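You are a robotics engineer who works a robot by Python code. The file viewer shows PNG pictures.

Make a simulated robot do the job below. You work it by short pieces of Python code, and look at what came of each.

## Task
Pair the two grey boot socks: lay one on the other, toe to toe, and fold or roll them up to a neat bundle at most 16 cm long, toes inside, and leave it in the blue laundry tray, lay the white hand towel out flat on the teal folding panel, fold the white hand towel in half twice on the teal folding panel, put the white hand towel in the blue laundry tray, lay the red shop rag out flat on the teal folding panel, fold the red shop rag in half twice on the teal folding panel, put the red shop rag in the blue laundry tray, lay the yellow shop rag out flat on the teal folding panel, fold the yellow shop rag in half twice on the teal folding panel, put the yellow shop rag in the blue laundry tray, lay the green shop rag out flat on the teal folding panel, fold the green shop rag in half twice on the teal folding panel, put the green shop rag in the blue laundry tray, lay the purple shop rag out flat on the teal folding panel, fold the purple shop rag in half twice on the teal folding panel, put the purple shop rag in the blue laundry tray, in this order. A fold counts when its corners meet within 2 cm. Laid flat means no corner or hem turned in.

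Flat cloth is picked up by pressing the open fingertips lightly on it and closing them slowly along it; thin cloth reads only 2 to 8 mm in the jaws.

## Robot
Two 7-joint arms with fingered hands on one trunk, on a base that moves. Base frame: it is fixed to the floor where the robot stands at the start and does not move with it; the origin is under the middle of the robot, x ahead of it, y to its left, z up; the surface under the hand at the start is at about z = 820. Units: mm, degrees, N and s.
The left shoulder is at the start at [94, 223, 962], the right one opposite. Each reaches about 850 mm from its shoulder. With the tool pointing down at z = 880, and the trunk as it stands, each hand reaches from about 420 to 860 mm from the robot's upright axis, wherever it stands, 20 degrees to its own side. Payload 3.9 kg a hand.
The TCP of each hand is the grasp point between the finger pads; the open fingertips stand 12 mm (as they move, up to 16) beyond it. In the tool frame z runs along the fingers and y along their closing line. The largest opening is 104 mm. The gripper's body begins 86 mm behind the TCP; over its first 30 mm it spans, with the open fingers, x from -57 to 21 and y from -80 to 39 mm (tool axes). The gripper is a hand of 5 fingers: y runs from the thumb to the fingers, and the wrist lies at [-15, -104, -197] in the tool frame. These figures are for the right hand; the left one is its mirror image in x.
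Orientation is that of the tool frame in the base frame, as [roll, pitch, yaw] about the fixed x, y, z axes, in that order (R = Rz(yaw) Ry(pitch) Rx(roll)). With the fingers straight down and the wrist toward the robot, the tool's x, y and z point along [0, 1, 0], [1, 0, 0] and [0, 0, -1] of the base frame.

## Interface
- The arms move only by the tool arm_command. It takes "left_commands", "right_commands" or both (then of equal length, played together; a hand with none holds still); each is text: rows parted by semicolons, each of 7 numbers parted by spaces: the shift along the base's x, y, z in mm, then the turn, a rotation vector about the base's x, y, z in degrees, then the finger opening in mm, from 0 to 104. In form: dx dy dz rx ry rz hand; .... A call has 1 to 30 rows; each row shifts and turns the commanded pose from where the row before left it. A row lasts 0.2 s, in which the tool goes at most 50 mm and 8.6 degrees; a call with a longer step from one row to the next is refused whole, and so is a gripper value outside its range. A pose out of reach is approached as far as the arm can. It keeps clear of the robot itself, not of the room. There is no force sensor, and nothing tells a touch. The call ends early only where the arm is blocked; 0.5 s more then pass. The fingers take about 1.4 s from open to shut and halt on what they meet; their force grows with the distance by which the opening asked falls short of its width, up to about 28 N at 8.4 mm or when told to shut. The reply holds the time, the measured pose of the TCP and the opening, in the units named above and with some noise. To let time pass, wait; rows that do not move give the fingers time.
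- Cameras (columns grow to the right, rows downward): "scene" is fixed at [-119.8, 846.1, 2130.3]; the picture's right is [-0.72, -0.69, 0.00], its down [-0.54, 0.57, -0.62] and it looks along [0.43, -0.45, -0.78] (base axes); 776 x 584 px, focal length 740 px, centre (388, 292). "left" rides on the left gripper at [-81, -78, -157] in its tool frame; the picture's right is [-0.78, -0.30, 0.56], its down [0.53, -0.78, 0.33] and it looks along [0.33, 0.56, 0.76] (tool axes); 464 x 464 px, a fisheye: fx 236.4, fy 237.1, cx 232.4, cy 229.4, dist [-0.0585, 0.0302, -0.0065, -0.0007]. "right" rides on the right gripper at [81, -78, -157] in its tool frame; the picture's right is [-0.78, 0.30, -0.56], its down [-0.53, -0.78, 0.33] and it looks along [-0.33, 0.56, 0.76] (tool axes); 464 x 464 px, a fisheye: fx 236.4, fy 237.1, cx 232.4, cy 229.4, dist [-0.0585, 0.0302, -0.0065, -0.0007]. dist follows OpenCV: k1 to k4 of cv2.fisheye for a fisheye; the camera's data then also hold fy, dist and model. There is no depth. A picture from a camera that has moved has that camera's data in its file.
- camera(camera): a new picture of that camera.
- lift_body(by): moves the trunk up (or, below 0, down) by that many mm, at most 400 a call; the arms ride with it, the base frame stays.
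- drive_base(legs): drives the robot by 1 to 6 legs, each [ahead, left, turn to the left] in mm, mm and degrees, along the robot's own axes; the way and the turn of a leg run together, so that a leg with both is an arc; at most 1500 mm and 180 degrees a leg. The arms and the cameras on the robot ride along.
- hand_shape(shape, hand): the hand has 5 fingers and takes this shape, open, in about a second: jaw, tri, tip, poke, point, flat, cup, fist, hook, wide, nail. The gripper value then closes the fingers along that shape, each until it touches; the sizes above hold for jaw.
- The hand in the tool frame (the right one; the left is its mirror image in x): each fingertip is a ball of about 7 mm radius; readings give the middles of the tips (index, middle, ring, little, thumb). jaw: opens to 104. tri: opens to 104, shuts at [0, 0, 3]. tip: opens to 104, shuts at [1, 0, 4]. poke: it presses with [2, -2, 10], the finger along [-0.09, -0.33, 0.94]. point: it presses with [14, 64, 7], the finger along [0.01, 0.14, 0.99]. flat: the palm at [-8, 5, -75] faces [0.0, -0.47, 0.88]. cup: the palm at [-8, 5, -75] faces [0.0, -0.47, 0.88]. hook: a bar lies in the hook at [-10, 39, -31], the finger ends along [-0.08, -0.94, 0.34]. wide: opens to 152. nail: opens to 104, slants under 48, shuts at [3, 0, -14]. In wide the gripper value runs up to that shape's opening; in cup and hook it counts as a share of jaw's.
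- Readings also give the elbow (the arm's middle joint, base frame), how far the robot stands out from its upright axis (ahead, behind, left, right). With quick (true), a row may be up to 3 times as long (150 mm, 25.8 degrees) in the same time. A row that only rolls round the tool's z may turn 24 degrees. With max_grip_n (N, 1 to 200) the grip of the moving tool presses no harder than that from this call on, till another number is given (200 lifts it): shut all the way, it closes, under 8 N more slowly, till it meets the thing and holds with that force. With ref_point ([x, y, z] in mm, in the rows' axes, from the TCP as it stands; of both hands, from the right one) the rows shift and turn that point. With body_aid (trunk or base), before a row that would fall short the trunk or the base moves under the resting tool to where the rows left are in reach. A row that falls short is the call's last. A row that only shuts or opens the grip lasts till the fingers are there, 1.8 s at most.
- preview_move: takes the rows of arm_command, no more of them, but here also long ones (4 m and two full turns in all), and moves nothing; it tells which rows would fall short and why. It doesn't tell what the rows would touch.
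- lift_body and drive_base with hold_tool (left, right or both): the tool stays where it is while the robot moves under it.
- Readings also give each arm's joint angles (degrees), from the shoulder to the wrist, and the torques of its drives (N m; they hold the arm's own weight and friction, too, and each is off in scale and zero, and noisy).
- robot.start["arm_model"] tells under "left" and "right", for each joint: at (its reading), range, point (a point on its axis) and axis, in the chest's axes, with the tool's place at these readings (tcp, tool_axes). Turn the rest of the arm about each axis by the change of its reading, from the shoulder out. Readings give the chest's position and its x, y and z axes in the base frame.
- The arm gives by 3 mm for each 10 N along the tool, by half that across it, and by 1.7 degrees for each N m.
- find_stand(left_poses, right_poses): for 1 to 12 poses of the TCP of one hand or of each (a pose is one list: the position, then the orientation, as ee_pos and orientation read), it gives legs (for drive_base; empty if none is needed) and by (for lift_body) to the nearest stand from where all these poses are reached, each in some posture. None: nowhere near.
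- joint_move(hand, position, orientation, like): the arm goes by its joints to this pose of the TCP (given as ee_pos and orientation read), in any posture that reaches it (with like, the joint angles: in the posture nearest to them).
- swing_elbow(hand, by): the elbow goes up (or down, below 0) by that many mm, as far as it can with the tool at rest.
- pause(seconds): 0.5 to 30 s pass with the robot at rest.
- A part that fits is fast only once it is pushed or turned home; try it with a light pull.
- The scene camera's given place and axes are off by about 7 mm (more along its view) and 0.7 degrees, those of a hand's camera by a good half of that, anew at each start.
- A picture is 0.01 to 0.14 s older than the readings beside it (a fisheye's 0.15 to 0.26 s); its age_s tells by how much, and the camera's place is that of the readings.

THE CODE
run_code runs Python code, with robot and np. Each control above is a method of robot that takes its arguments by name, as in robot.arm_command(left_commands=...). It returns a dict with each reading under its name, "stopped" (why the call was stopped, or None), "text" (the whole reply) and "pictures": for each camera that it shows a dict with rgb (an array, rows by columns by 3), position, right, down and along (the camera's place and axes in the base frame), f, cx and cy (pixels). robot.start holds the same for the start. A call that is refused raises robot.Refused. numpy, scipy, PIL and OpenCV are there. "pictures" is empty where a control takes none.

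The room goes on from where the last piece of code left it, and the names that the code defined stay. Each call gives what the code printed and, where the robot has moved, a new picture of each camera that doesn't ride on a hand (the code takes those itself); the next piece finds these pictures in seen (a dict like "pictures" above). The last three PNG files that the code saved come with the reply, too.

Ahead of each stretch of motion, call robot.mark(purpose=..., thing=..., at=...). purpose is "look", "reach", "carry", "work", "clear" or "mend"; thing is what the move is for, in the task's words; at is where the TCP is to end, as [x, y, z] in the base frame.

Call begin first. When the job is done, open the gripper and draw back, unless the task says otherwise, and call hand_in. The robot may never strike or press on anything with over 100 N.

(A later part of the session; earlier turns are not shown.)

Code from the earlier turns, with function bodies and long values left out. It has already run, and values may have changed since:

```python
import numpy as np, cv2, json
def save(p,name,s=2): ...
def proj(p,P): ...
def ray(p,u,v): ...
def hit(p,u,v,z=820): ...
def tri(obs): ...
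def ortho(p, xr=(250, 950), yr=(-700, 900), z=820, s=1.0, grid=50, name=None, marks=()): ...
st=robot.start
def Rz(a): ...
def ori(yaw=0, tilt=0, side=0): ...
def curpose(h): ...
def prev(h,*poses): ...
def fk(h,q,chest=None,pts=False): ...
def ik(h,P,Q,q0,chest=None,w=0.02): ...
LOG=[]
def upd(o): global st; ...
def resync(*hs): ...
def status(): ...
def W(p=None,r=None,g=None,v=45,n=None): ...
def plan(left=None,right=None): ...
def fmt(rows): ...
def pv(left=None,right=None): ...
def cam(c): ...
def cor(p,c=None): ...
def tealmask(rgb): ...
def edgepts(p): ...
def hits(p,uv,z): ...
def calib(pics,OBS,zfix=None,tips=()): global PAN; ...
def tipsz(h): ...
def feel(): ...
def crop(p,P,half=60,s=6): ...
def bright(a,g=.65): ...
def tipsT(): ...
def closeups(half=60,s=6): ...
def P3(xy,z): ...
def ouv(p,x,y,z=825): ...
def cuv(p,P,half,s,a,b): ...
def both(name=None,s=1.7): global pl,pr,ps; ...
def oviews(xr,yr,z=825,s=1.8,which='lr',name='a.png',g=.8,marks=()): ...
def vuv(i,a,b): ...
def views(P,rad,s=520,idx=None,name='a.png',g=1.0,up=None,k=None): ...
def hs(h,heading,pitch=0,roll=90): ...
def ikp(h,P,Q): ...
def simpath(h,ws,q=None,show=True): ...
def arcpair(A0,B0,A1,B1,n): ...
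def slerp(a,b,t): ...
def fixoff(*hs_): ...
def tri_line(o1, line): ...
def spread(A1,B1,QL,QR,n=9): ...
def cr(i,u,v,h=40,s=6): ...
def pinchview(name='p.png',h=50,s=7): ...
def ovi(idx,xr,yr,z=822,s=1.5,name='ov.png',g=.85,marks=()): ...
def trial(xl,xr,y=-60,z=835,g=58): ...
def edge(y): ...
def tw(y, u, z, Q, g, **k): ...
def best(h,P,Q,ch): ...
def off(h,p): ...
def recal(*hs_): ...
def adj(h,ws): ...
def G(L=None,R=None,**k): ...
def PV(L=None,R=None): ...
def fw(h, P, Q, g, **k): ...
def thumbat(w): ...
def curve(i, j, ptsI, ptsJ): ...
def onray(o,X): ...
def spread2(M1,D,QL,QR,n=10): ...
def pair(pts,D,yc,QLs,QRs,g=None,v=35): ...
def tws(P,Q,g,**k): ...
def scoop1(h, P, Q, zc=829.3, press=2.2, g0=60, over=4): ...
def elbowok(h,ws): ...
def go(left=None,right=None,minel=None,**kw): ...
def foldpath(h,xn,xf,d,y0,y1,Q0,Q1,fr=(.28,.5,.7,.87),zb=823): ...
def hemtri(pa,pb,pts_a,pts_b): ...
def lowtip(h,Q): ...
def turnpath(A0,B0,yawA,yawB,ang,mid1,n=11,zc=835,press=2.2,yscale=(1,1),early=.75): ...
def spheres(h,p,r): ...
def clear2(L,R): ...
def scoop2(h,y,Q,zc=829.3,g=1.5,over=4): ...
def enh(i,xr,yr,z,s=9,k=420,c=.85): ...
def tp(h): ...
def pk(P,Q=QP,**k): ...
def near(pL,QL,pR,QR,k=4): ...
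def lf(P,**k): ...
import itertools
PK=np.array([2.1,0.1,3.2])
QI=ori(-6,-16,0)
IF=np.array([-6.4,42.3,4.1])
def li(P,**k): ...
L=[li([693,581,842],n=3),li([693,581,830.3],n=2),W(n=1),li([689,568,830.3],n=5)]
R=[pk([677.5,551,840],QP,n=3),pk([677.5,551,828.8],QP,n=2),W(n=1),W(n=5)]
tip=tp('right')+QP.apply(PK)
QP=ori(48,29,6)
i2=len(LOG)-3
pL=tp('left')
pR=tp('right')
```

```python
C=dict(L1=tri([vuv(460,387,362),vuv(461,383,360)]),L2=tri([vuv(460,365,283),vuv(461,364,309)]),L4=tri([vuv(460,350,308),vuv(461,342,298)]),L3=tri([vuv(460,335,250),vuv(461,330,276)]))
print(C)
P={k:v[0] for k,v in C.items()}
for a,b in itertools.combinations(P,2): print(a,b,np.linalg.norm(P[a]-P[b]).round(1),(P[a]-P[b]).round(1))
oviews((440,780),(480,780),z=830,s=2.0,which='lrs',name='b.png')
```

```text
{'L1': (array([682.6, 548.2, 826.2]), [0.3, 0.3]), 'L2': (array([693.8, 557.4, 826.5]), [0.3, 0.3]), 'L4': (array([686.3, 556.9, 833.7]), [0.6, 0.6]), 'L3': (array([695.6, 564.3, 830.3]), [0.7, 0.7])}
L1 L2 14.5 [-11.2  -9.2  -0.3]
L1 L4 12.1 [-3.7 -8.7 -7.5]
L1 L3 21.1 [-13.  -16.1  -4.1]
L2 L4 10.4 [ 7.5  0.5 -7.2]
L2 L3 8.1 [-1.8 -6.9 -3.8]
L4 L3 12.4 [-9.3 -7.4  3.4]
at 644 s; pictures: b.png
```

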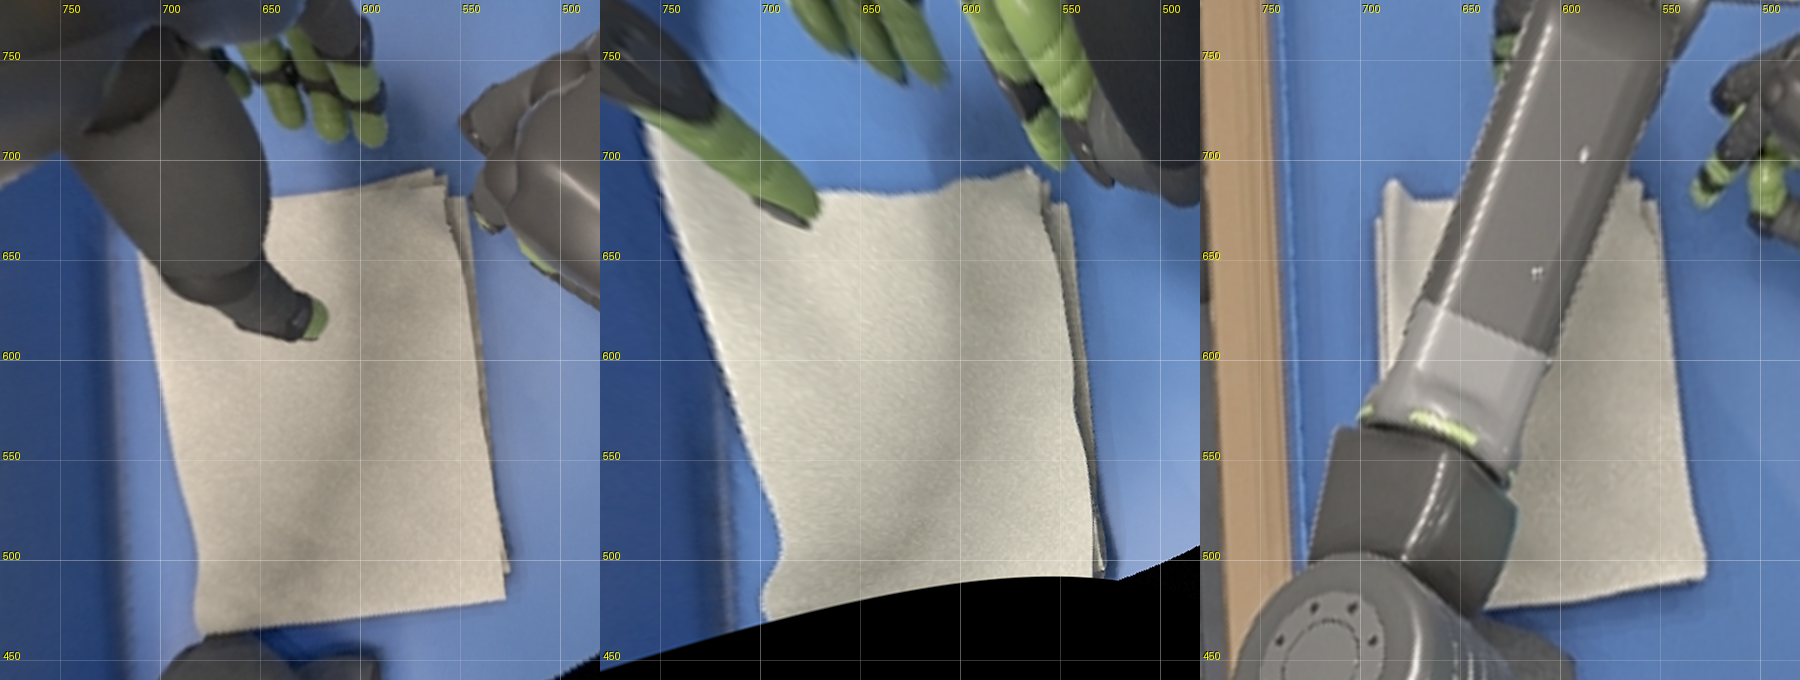

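```python
QP=ori(45,29,6)
L=[li([692,576,842],n=2),li([692,576,829.8],n=2),W(n=1),W(n=4)];R=[pk([678,548.5,840],QP,n=2),pk([678,548.5,828.3],QP,n=2),W(n=1),pk([691,551.5,828.3],QP,n=4)]
print(PV(L,R),clear2(L,R))
G(L,R,quiet=True);feel();print(tipsz('left').round(1),tipsz('right')[0].round(1));both();i2=len(LOG)-3
pL=tp('left');pR=tp('right')
G([W(pL+[1,0,14],QI,n=2),W(pL+[10,24,36],QI,n=2),W(n=2)],[W(n=2),W(pR+[-4,-3,12],QP,n=2),W(pR+[-22,-22,32],QP,n=2)],quiet=True)
recal();both()
views([685,565,832],50,s=600,idx=[i2,i2+1,i2+2,i2+3,i2+4,i2+5],name='a.png',g=1.0,k=3)
```

```text
left maxerr 0 min elbow z 1020 min wrist z 1064 q [67, 27, -50, 62, 50, -80, 17] elbow [327.0, 709.0, 1020.0] wrist [609.0, 606.0, 1064.0]
right maxerr 0 min elbow z 1023 min wrist z 949 q [70, -15, -73, 23, 106, -17, -44] elbow [341.0, 229.0, 1024.0] wrist [585.0, 392.0, 949.0]
every row is in reach (10, 7)
left cmdz 845.2 z 847.1 tips [825.2 824.4 828.5 840.  849.2] gap 69.0 tq [16.11, 2.14, 4.28, 3.41, -0.12, 0.29, 0.02]
right cmdz 829.9 z 833.2 tips [824.  864.2 868.1 871.9 860.6] gap 0.2 tq [12.97, -1.52, 2.7, 1.15, 0.01, -0.03, -0.19]
[[691.7 575.9 832.2]
 [692.4 592.8 831.4]
 [697.1 608.3 835.5]
 [703.6 624.7 847. ]
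 [610.6 591.9 856.2]] [689.7 552.3 831. ]
at 648 s; pictures: scene, a.png
```

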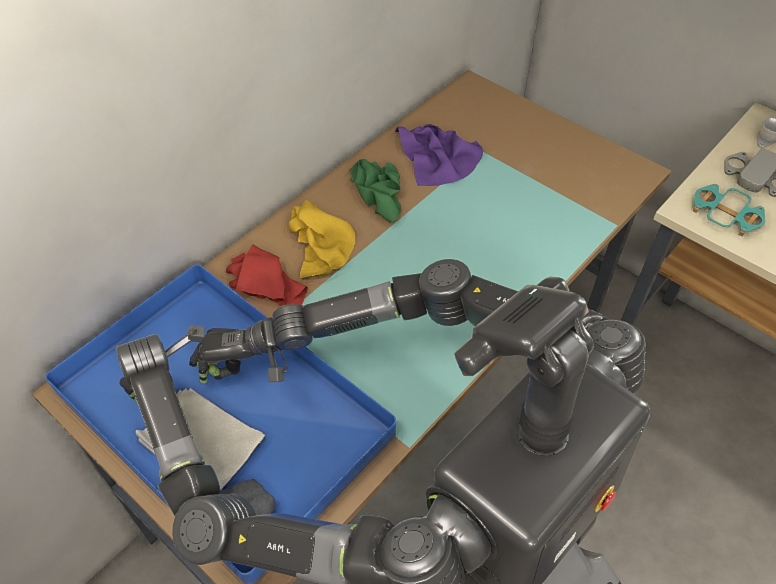

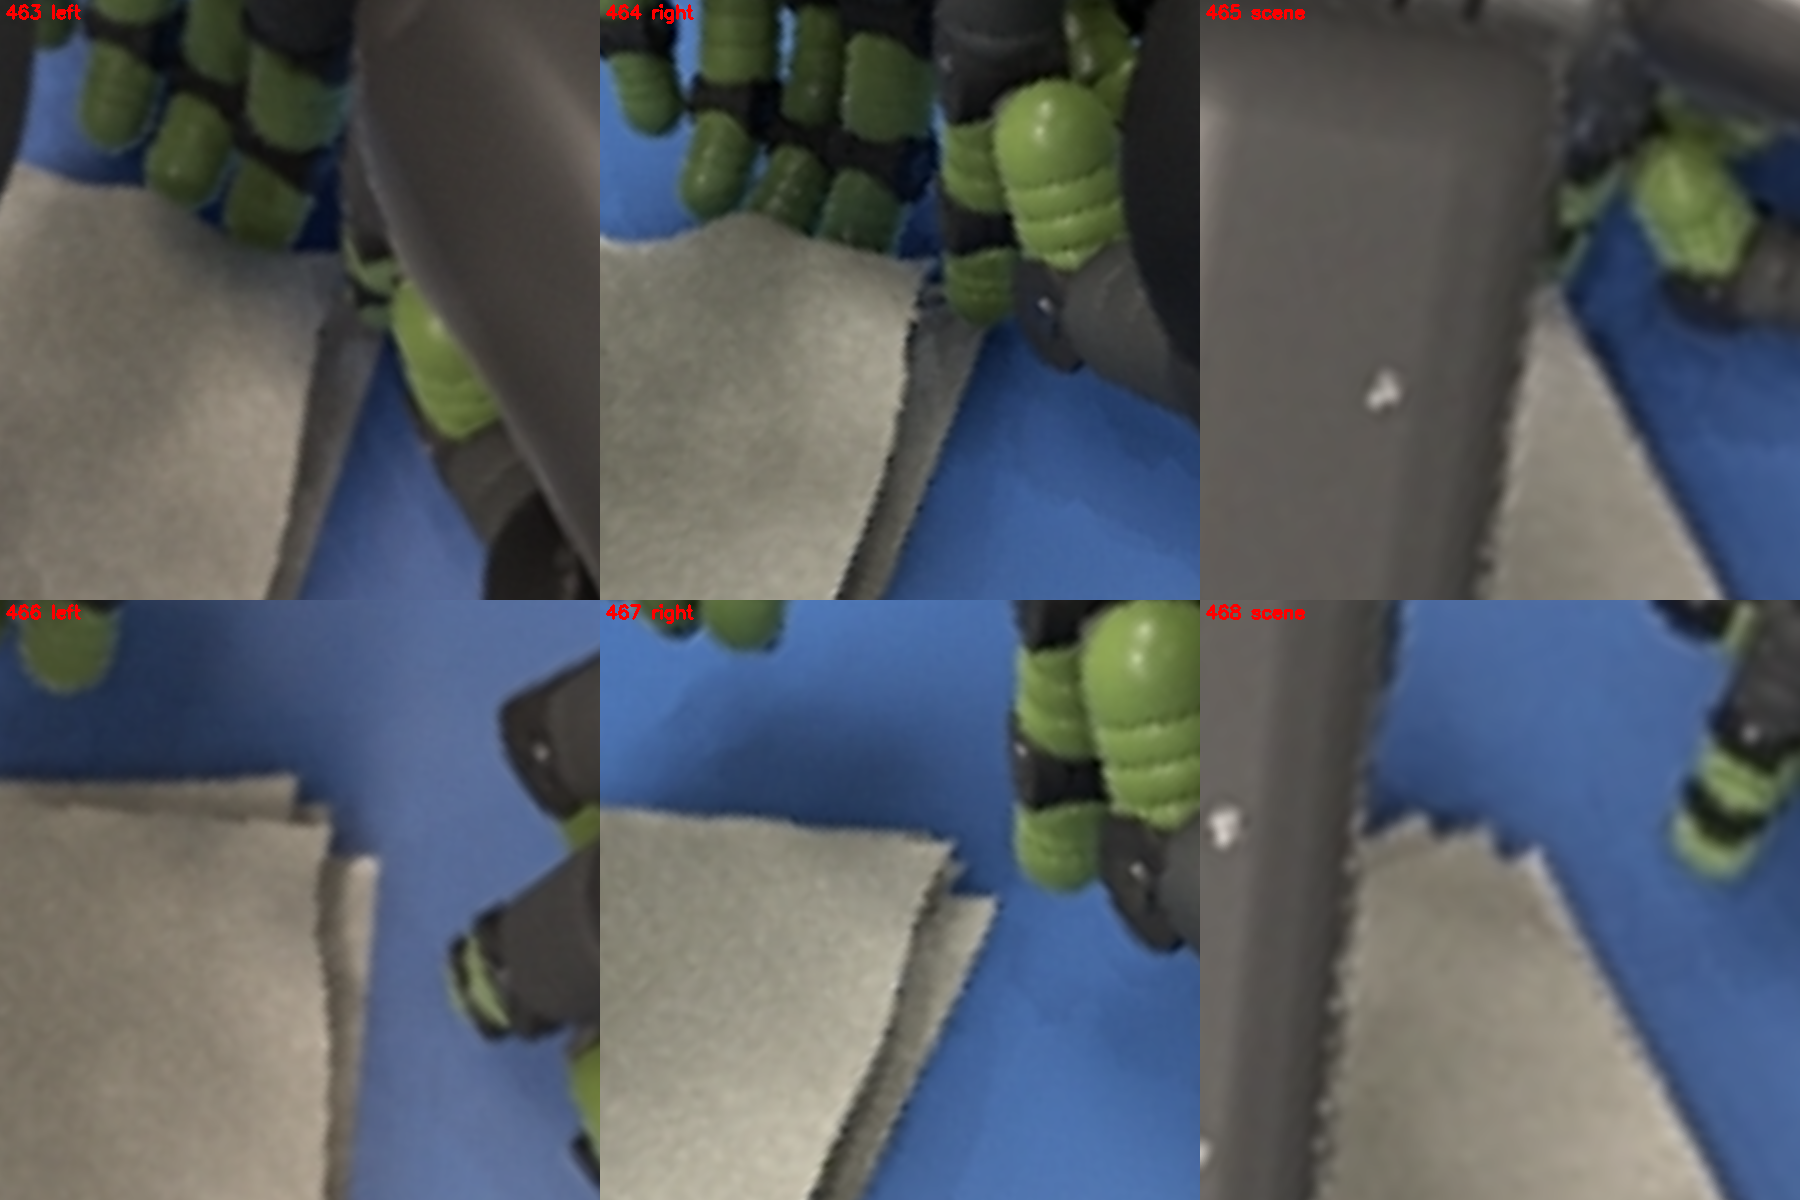

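```python
C=dict(L1=tri([vuv(466,379,257),vuv(467,399,300)]),L2=tri([vuv(466,331,203),vuv(467,368,264)]),L4=tri([vuv(466,331,223),vuv(467,354,244)]),L3=tri([vuv(466,296,173),vuv(467,330,232)]))
print(C)
P={k:v[0] for k,v in C.items()}
for a,b in itertools.combinations(P,2): print(a,b,np.linalg.norm(P[a]-P[b]).round(1),(P[a]-P[b]).round(1))
oviews((440,780),(480,780),z=830,s=2.0,which='lrs',name='b.png')
```

```text
{'L1': (array([697.6, 553.7, 826.5]), [0.8, 0.8]), 'L2': (array([705.3, 563.8, 826.4]), [1.2, 1.2]), 'L4': (array([698.7, 562.3, 835.2]), [0.8, 0.8]), 'L3': (array([707.4, 571.3, 830.3]), [0.4, 0.4])}
L1 L2 12.7 [ -7.7 -10.1   0.1]
L1 L4 12.3 [-1.1 -8.6 -8.7]
L1 L3 20.5 [ -9.8 -17.6  -3.8]
L2 L4 11.1 [ 6.6  1.5 -8.8]
L2 L3 8.7 [-2.1 -7.5 -3.9]
L4 L3 13.4 [-8.7 -9.   4.9]
at 648 s; pictures: b.png
```

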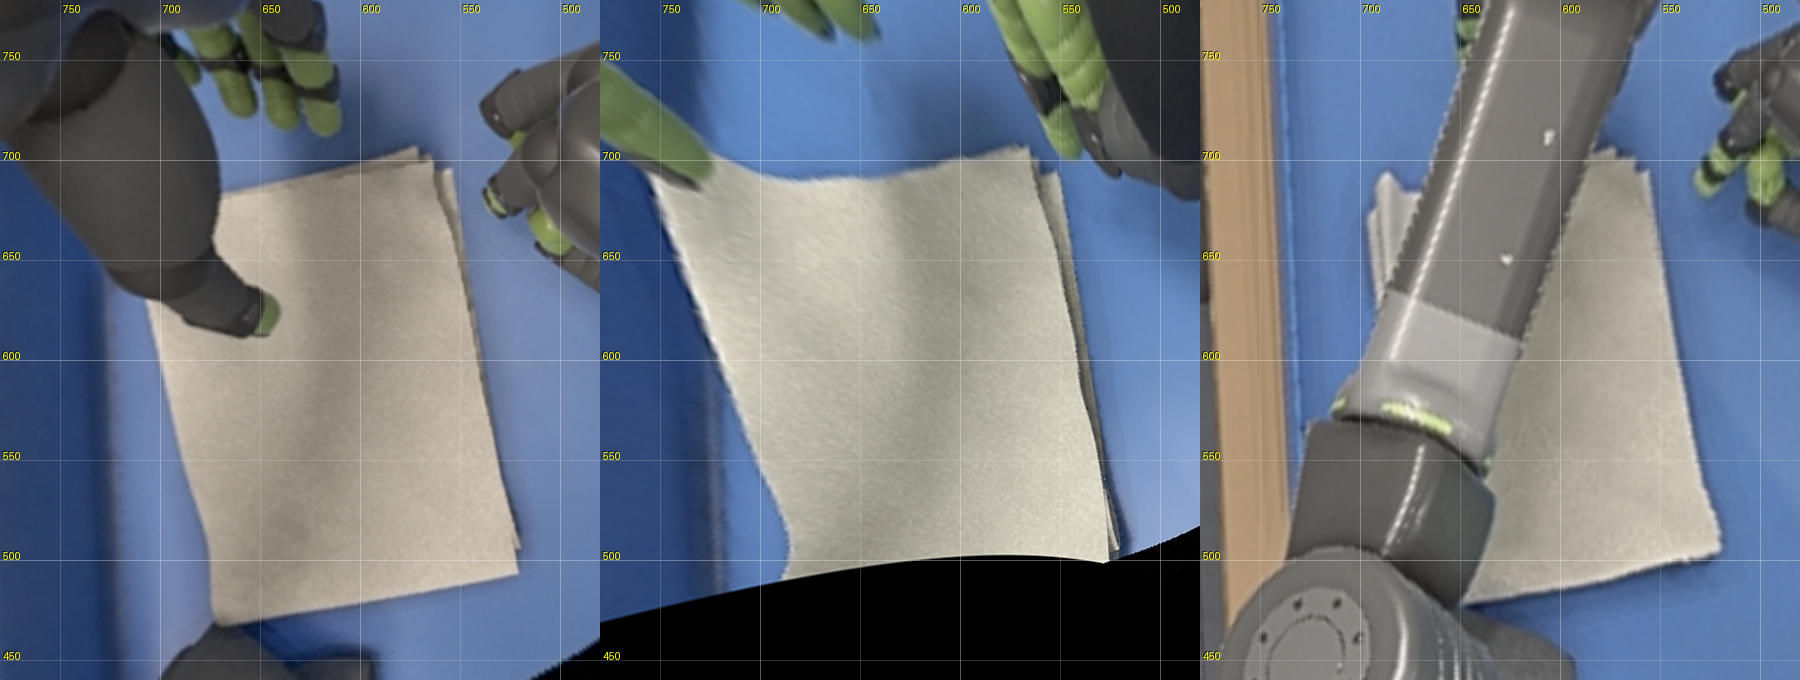

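```python
views([665,685,845],60,s=600,idx=[466,467,468,460,461,462],name='a.png',g=1.0,k=3)
```

```text
at 648 s; pictures: a.png
```

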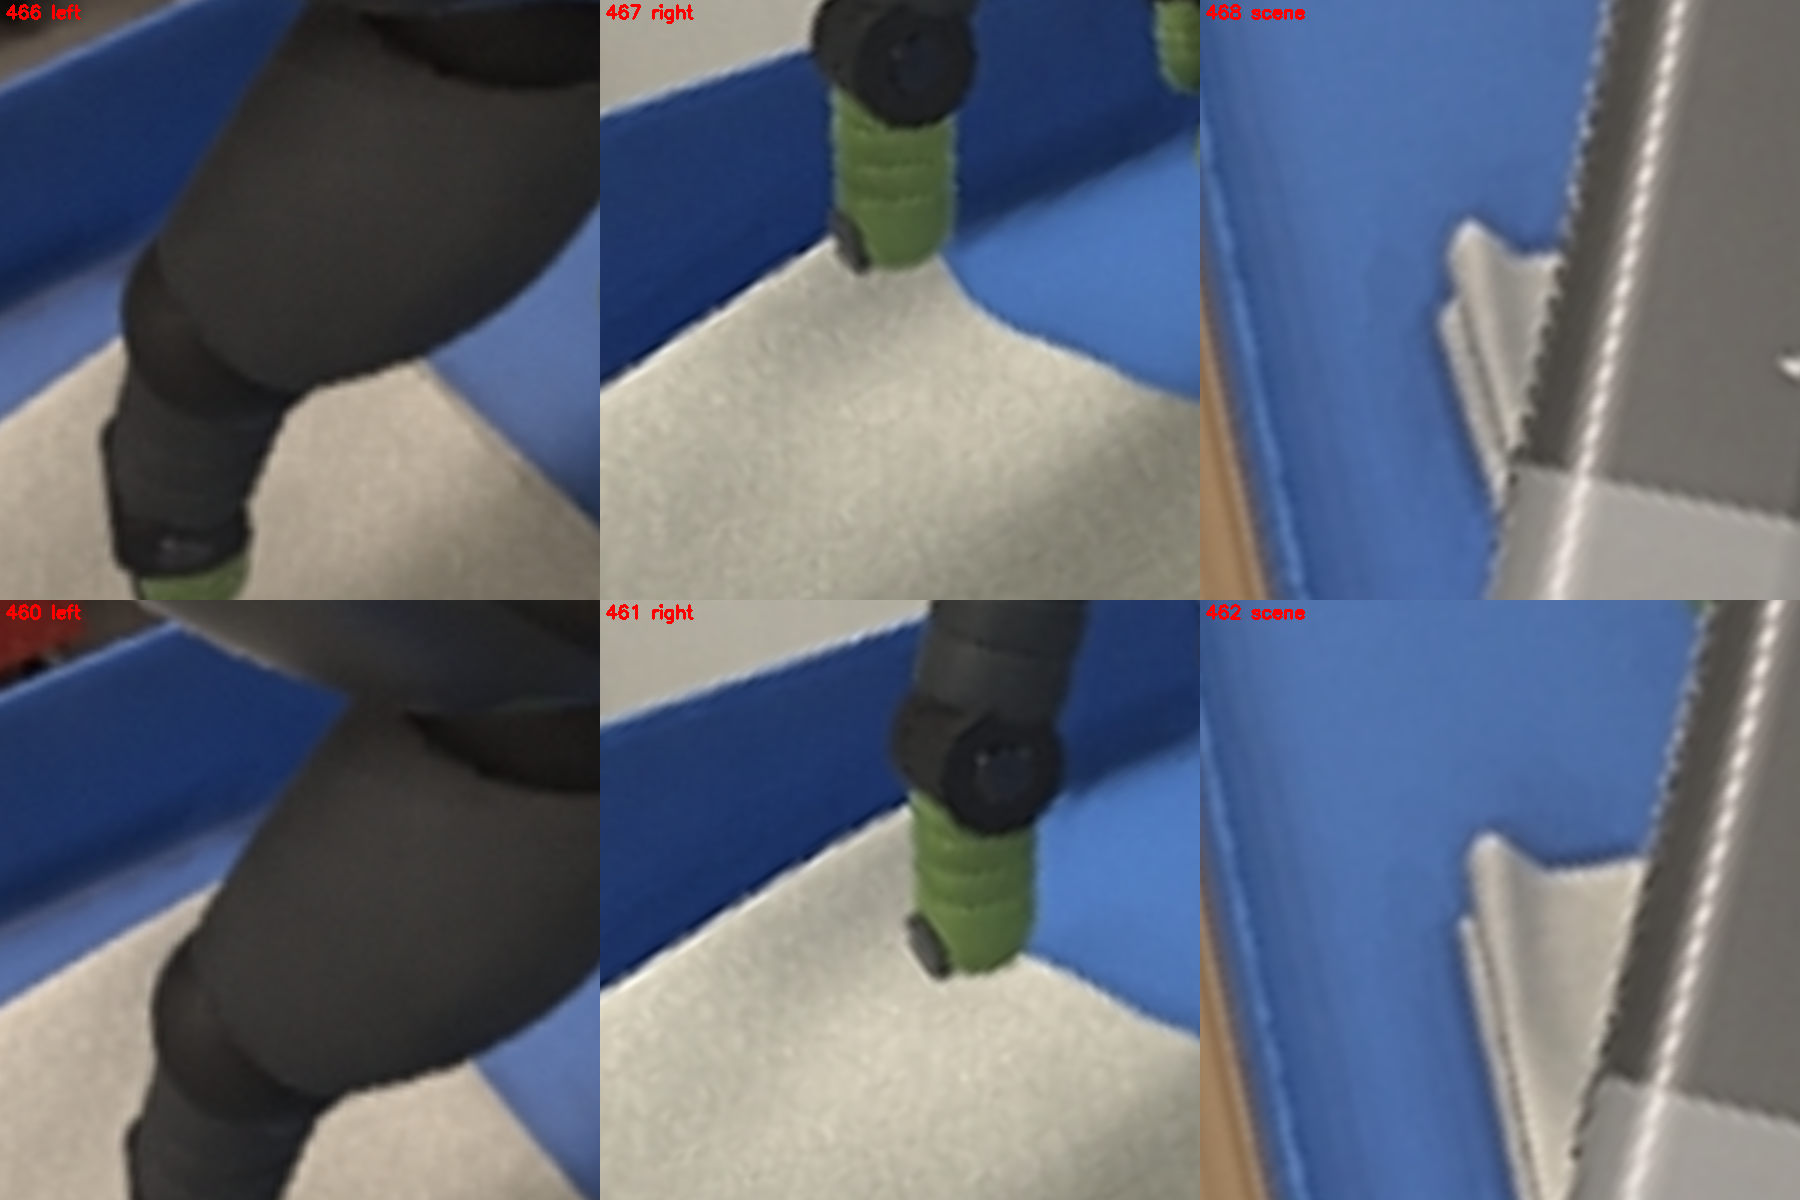

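```python
A=tri([vuv(467,302,197),vuv(468,270,220)]);print(A)
for z in (828,835,842,850): print(z,hit(*vuv(468,243,315),z=z).round(1))
print('ridge base',tri([vuv(467,400,325),vuv(468,330,257)]))
print('crease mid',hit(*vuv(467,0,392),z=848).round(1),hit(*vuv(467,0,392),z=856).round(1))
```

```text
(array([672.5, 690.2, 863.6]), [0.3, 0.3])
828 [673.4 694.8 828. ]
835 [669.1 695.6 835. ]
842 [664.8 696.3 842. ]
850 [659.9 697.2 850. ]
ridge base (array([681.4, 675.7, 835.1]), [1.0, 1.0])
crease mid [602.5 691.9 848. ] [597.1 676.9 856. ]
at 648 s; pictures: none, as the robot has not moved
```

```python
robot.mark(purpose='mend',thing='white hand towel',at=[688,692,850])
QT=ori(-10,24)
L=[tws([652,655,880],QT,50,n=5),tws([656,672,864],QT,50,n=2),tws([655,688,853],QT,50,n=2),tws([654,696,842],QT,50,n=2),tws([654,697,834],QT,50,n=2)]
print(PV(L,None),clear2(L,[W(n=1)]))
G(L,None,quiet=True);feel();print(tp('left'));both();print(tipsz('left').round(1))
views([700,565,832],50,s=600,name='a.png',g=1.0,k=3)
oviews((440,780),(480,780),z=830,s=2.0,which='lrs',name='b.png')
```

```text
left maxerr 0 min elbow z 982 min wrist z 987 q [45, 48, -41, 80, 47, -33, 14] elbow [217.0, 811.0, 982.0] wrist [511.0, 737.0, 987.0]
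every row is in reach (64, 0)
left cmdz 848.8 z 850.9 tips [853.6 853.9 857.8 869.2 828.1] gap 50.1 tq [12.4, 7.47, 5.03, 3.12, -0.14, 0.75, -0.05]
right cmdz 861.6 z 860.6 tips [850.4 891.6 895.5 899.3 888. ] gap 0.2 tq [17.05, -0.75, 6.39, 0.36, 0.06, 0.98, -0.13]
[681.46749336 692.15673983 850.03027259]
[[707.6 680.1 860.6]
 [712.1 697.6 860.9]
 [714.1 713.3 864.8]
 [713.1 729.3 876.2]
 [651.  696.4 835.1]]
at 651 s; pictures: scene, a.png, b.png
```

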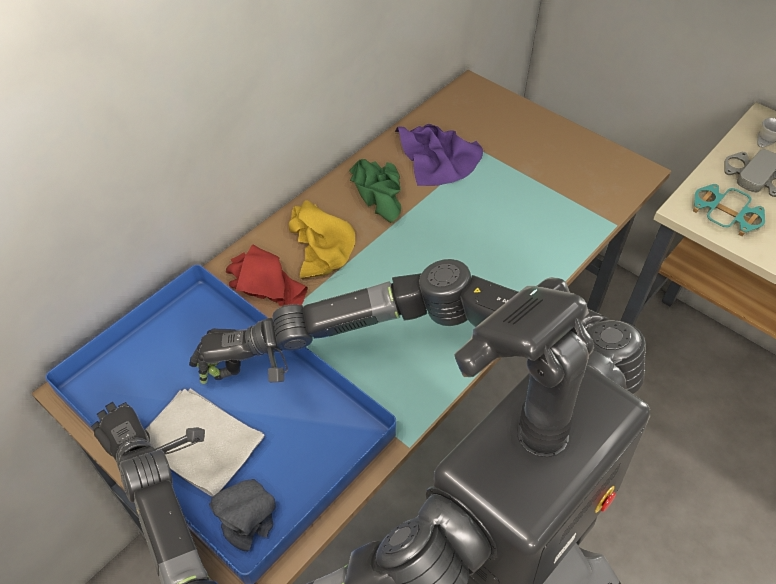

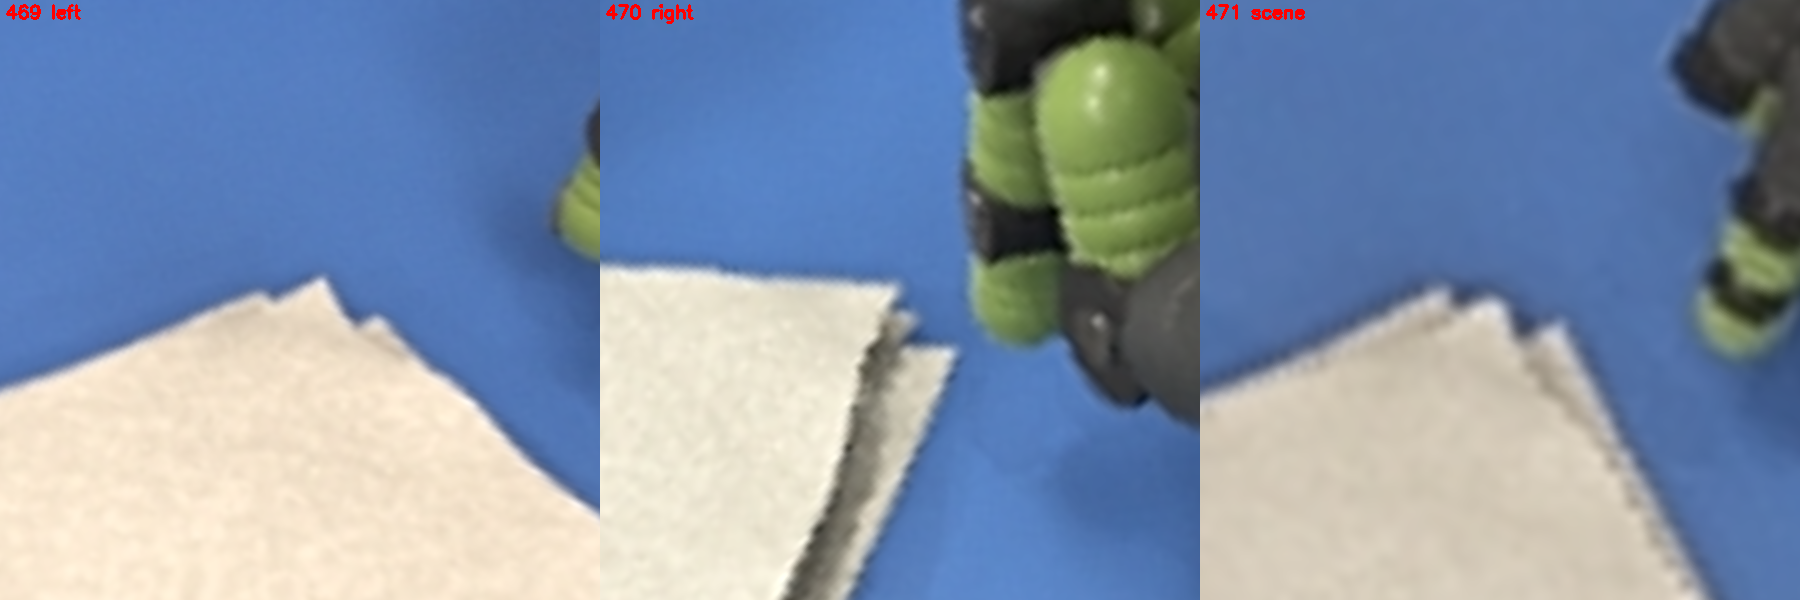

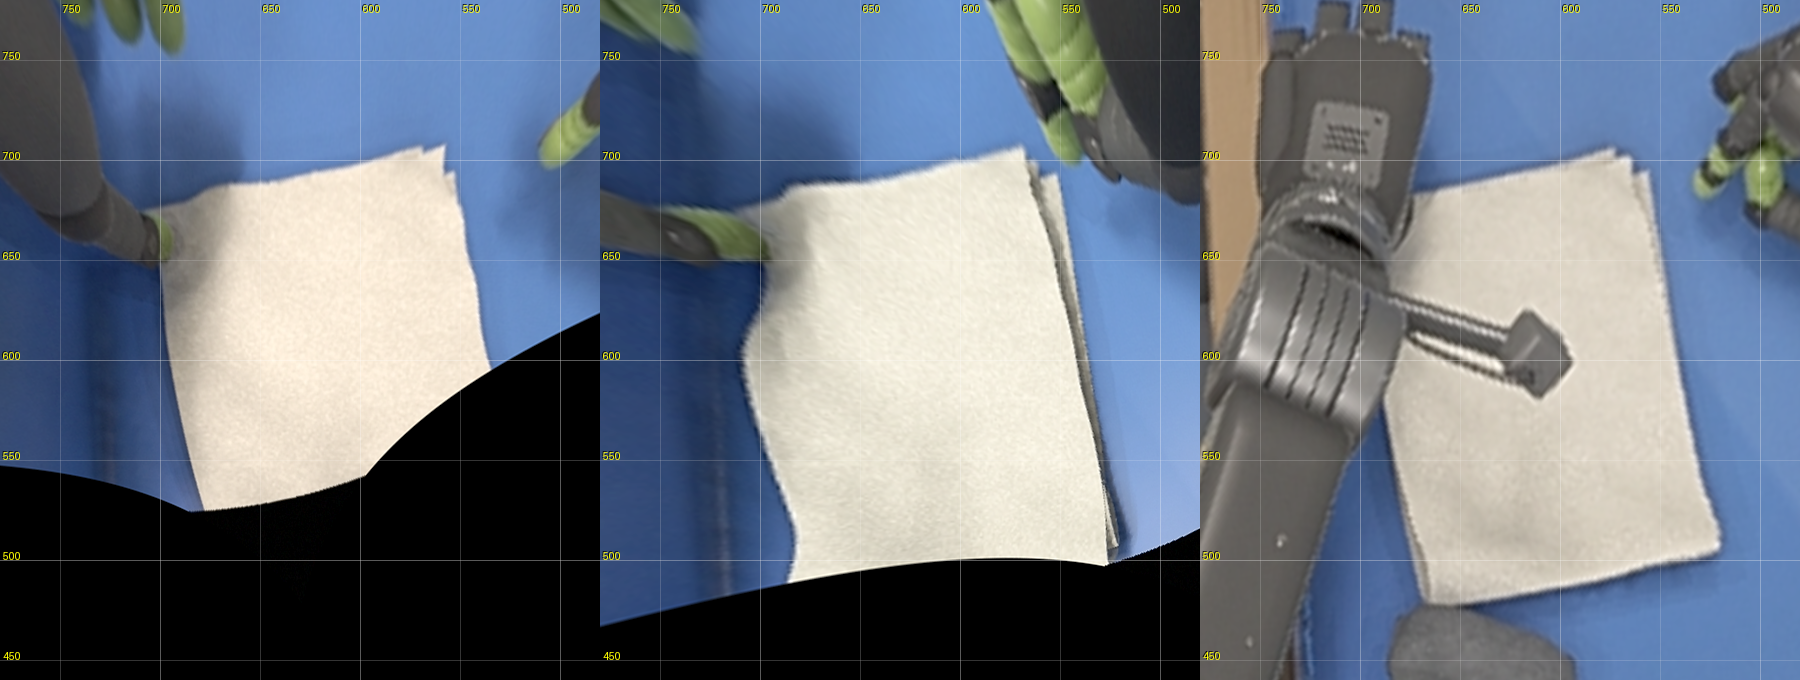

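```python
robot.mark(purpose='mend',thing='white hand towel',at=[660,520,825])
o=upd(robot.hand_shape(shape='point',hand='right'));print(o['stopped']);tipsT()
PK=np.array(st['right_fingertips'][0]);QP=ori(42,12,0)
tips=np.array(st['right_fingertips']);print((QP.apply(tips-PK)).round(1))
R=[pk([704,577,850],QP,n=4)]
print(PV(None,R))
```

```text
None
[[-6.6, 31.6, 3.5], [11.4, 32.9, 3.8], [27.3, 33.8, 0.0], [42.8, 35.0, -11.9], [0.3, -32.3, 2.9]] [[12.5, 60.0, 2.5], [-10.3, -8.3, -51.8], [-26.8, -9.4, -57.4], [-37.8, -10.9, -62.2], [18.7, 32.2, -26.7]]
[[  0.    0.    0. ]
 [-42.8 -69.2  38.9]
 [-33.4 -83.   44.2]
 [-27.9 -92.8  48.5]
 [-28.9 -17.7  22.8]]
right maxerr 0 min elbow z 1061 min wrist z 990 q [82, -11, -97, 37, 76, -30, 14] elbow [363.0, 212.0, 1075.0] wrist [572.0, 421.0, 1012.0]
every row is in reach
at 652 s; pictures: scene
```

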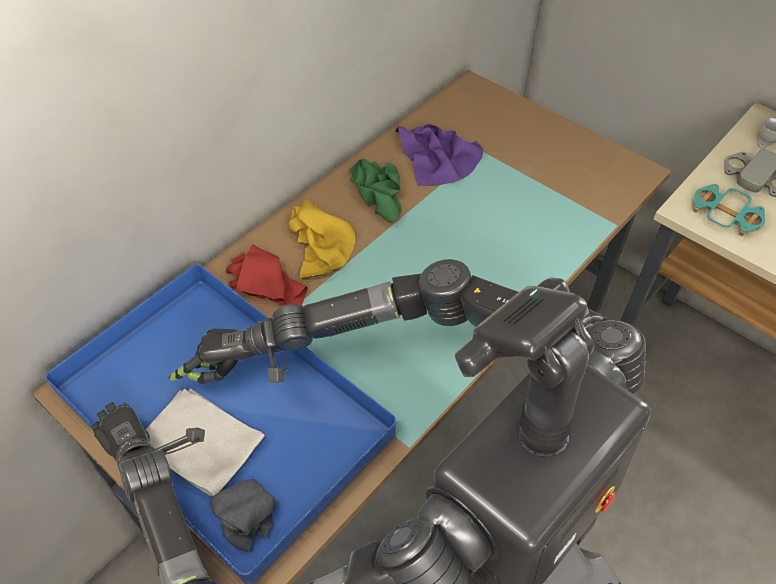

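```python
pL=tp('left')
G([W(pL+[0,0,-1.5],QT,n=4)],R,quiet=True);recal('right');PK=np.array(st['right_fingertips'][0]);print(PK,tipsz('right')[0].round(1))
G(None,[pk([704,577,838],QP,n=2),pk([704,577,831],QP,n=2)],quiet=True);feel();print(tp('right'),tipsz('right')[0].round(1));both()
views([700,570,832],50,s=600,name='a.png',g=1.0,k=3)
```

```text
[12.7 58.6  3.4] [703.6 576.4 848.7]
left cmdz 847.3 z 851.2 tips [853.8 854.1 858.  870.  828.4] gap 51.2 tq [11.5, 7.26, 4.85, 1.84, -0.3, 0.26, -0.1]
right cmdz 822.7 z 821.0 tips [826.8 868.6 872.1 877.2 846.2] gap 0.2 tq [16.43, -0.94, 5.27, 1.07, -0.17, 0.85, -0.03]
[669.37597759 528.73485452 822.14207676] [705.  580.4 833.8]
at 656 s; pictures: scene, a.png
```

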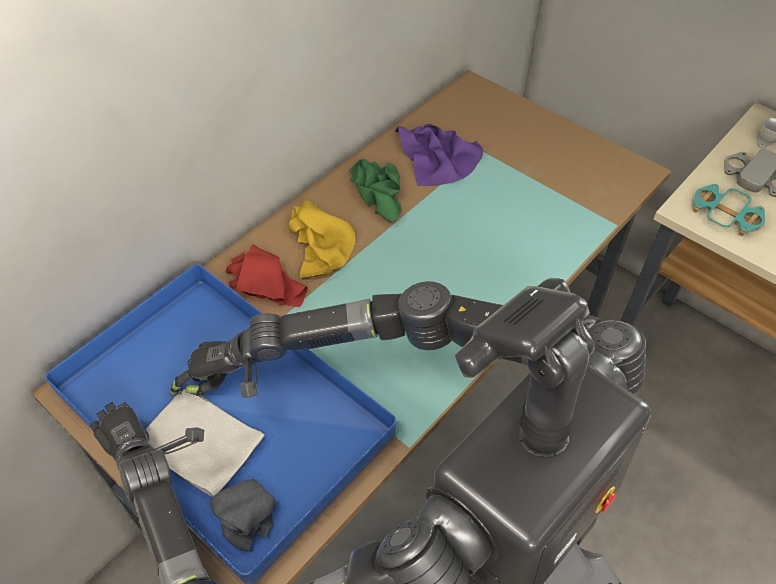

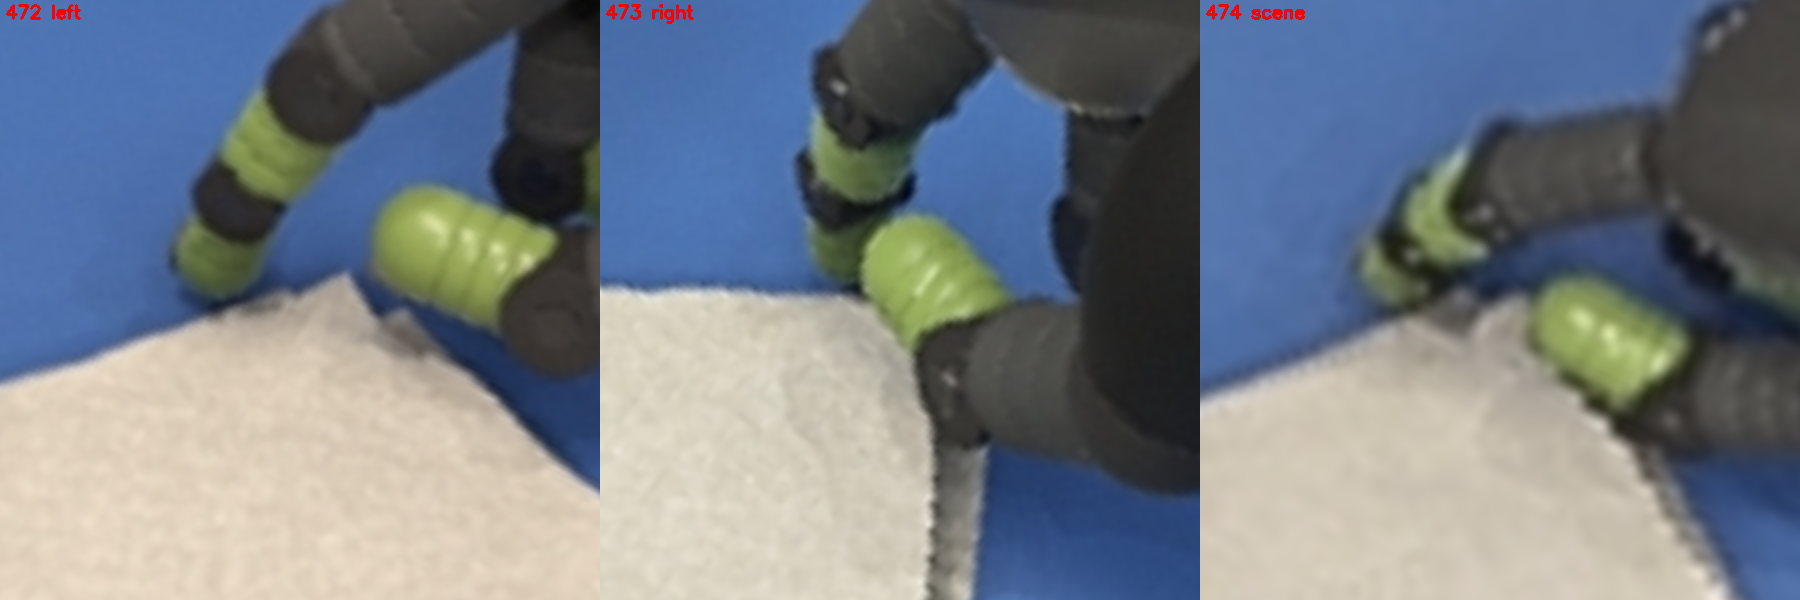

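```python
pR=tp('right')
G(None,[W(pR+[-1,0,5],QP,n=1),W(pR+[-6,-2,5],QP,n=1),W(pR+[-6,-2,-2],QP,n=2),W(n=1)],quiet=True);print(tipsz('right')[0].round(1));both();i2=len(LOG)-3
G(None,[W(pR+[-6,-15,-2],QP,n=4)],quiet=True);print(tipsz('right')[0].round(1));both()
G(None,[W(pR+[-6,-16,8],QP,n=2),W(pR+[-12,-45,30],QP,n=2)],quiet=True);both()
views([700,565,832],50,s=500,idx=[i2,i2+1,i2+2,i2+3,i2+4,i2+5,i2+6,i2+7,i2+8],name='a.png',g=1.0,k=3)
```

```text
[700.5 576.8 833.6]
[699.3 565.6 832.3]
at 660 s; pictures: scene, a.png
```

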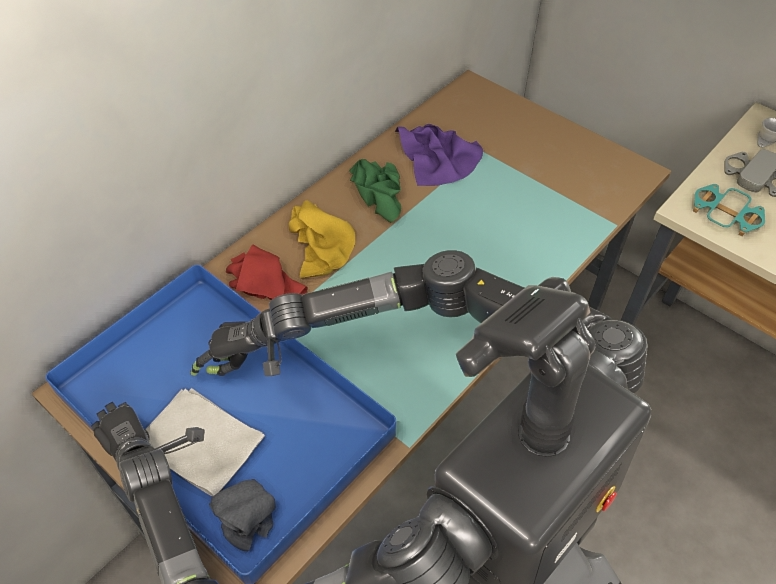

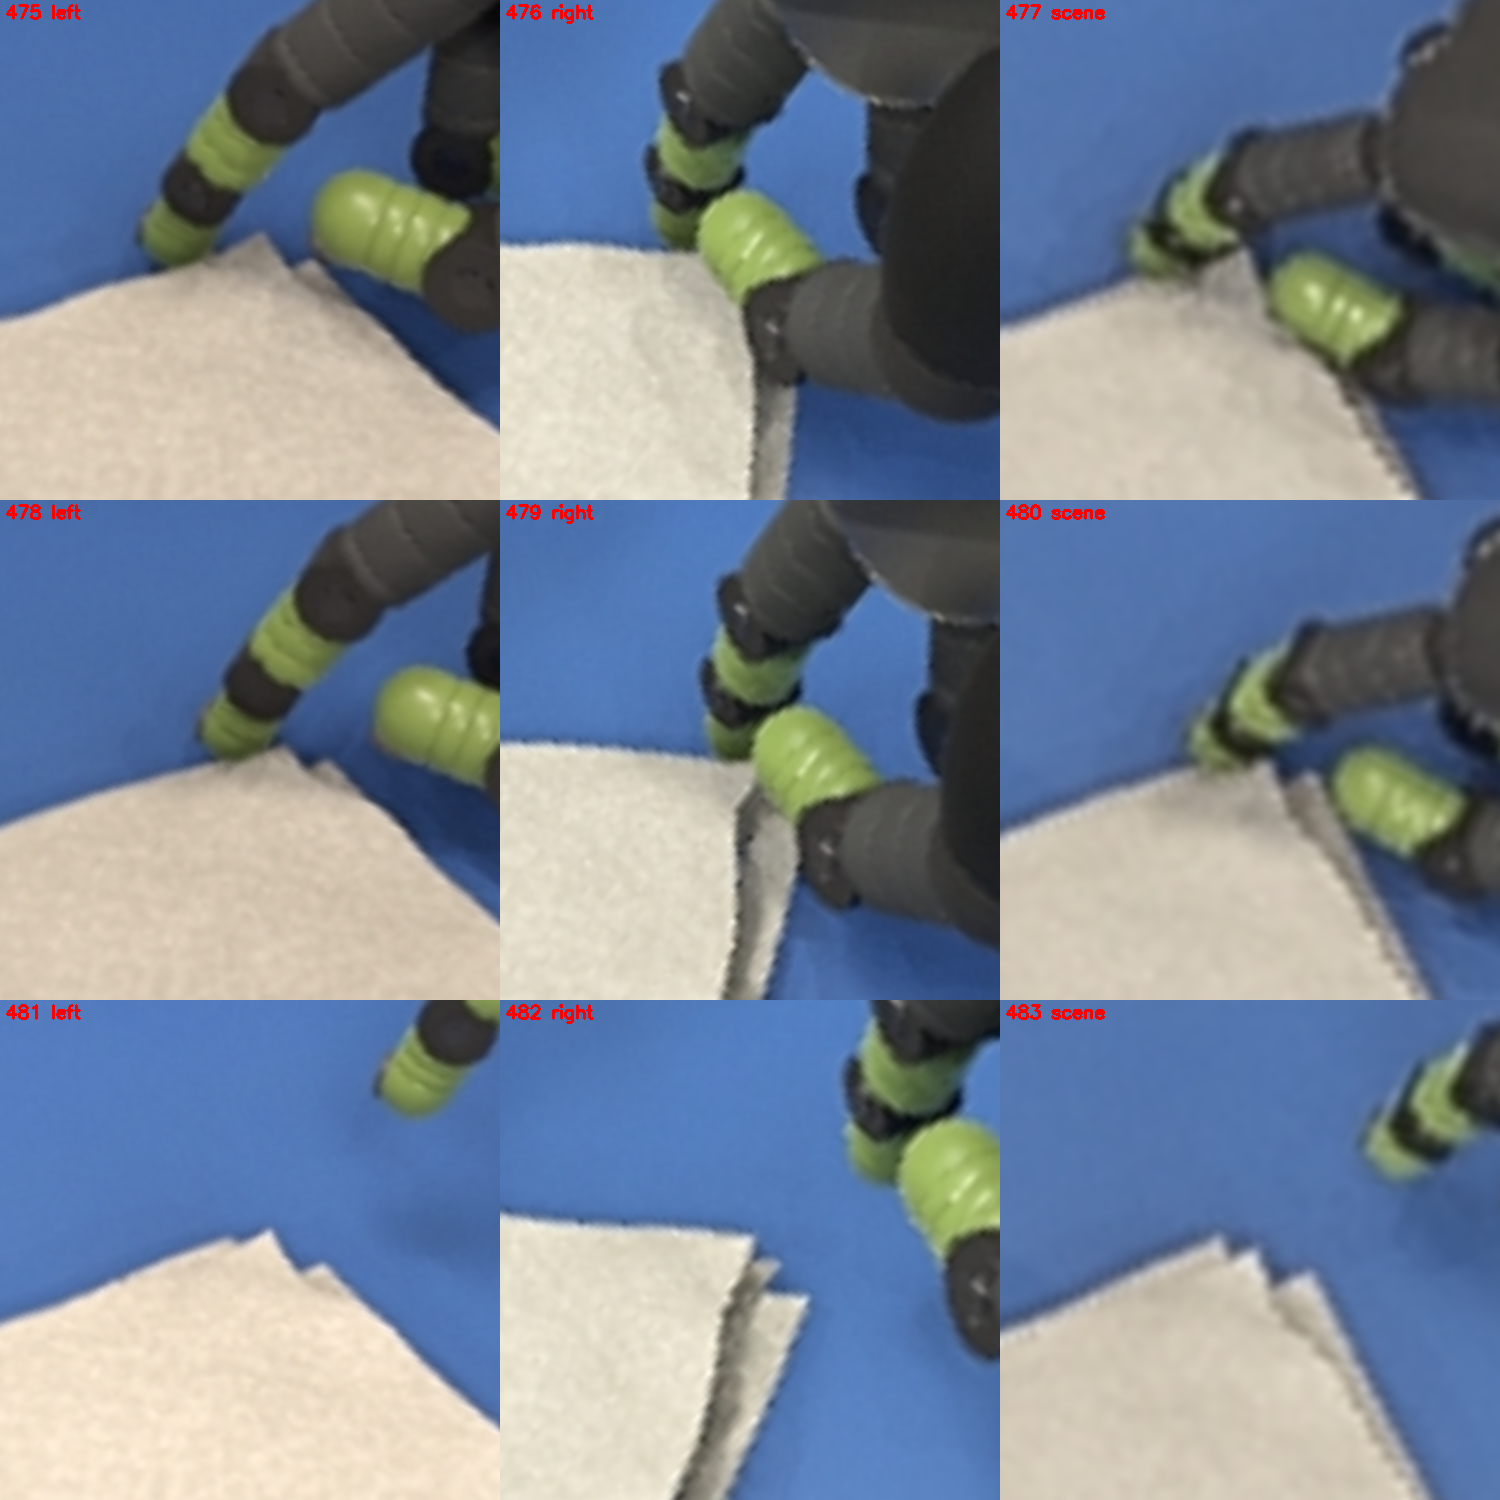

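```python
robot.mark(purpose='clear',thing='white hand towel',at=[690,640,930])
pL=tp('left')
G([W(pL+[0,0,16],QT,n=2),W([690,640,930],ori(-5,10),50,n=3)],None,quiet=True);recal();both()
views([700,565,832],50,s=600,name='a.png',g=1.0,k=3)
oviews((440,780),(480,780),z=830,s=2.0,which='lrs',name='b.png')
```

```text
at 662 s; pictures: scene, a.png, b.png
```

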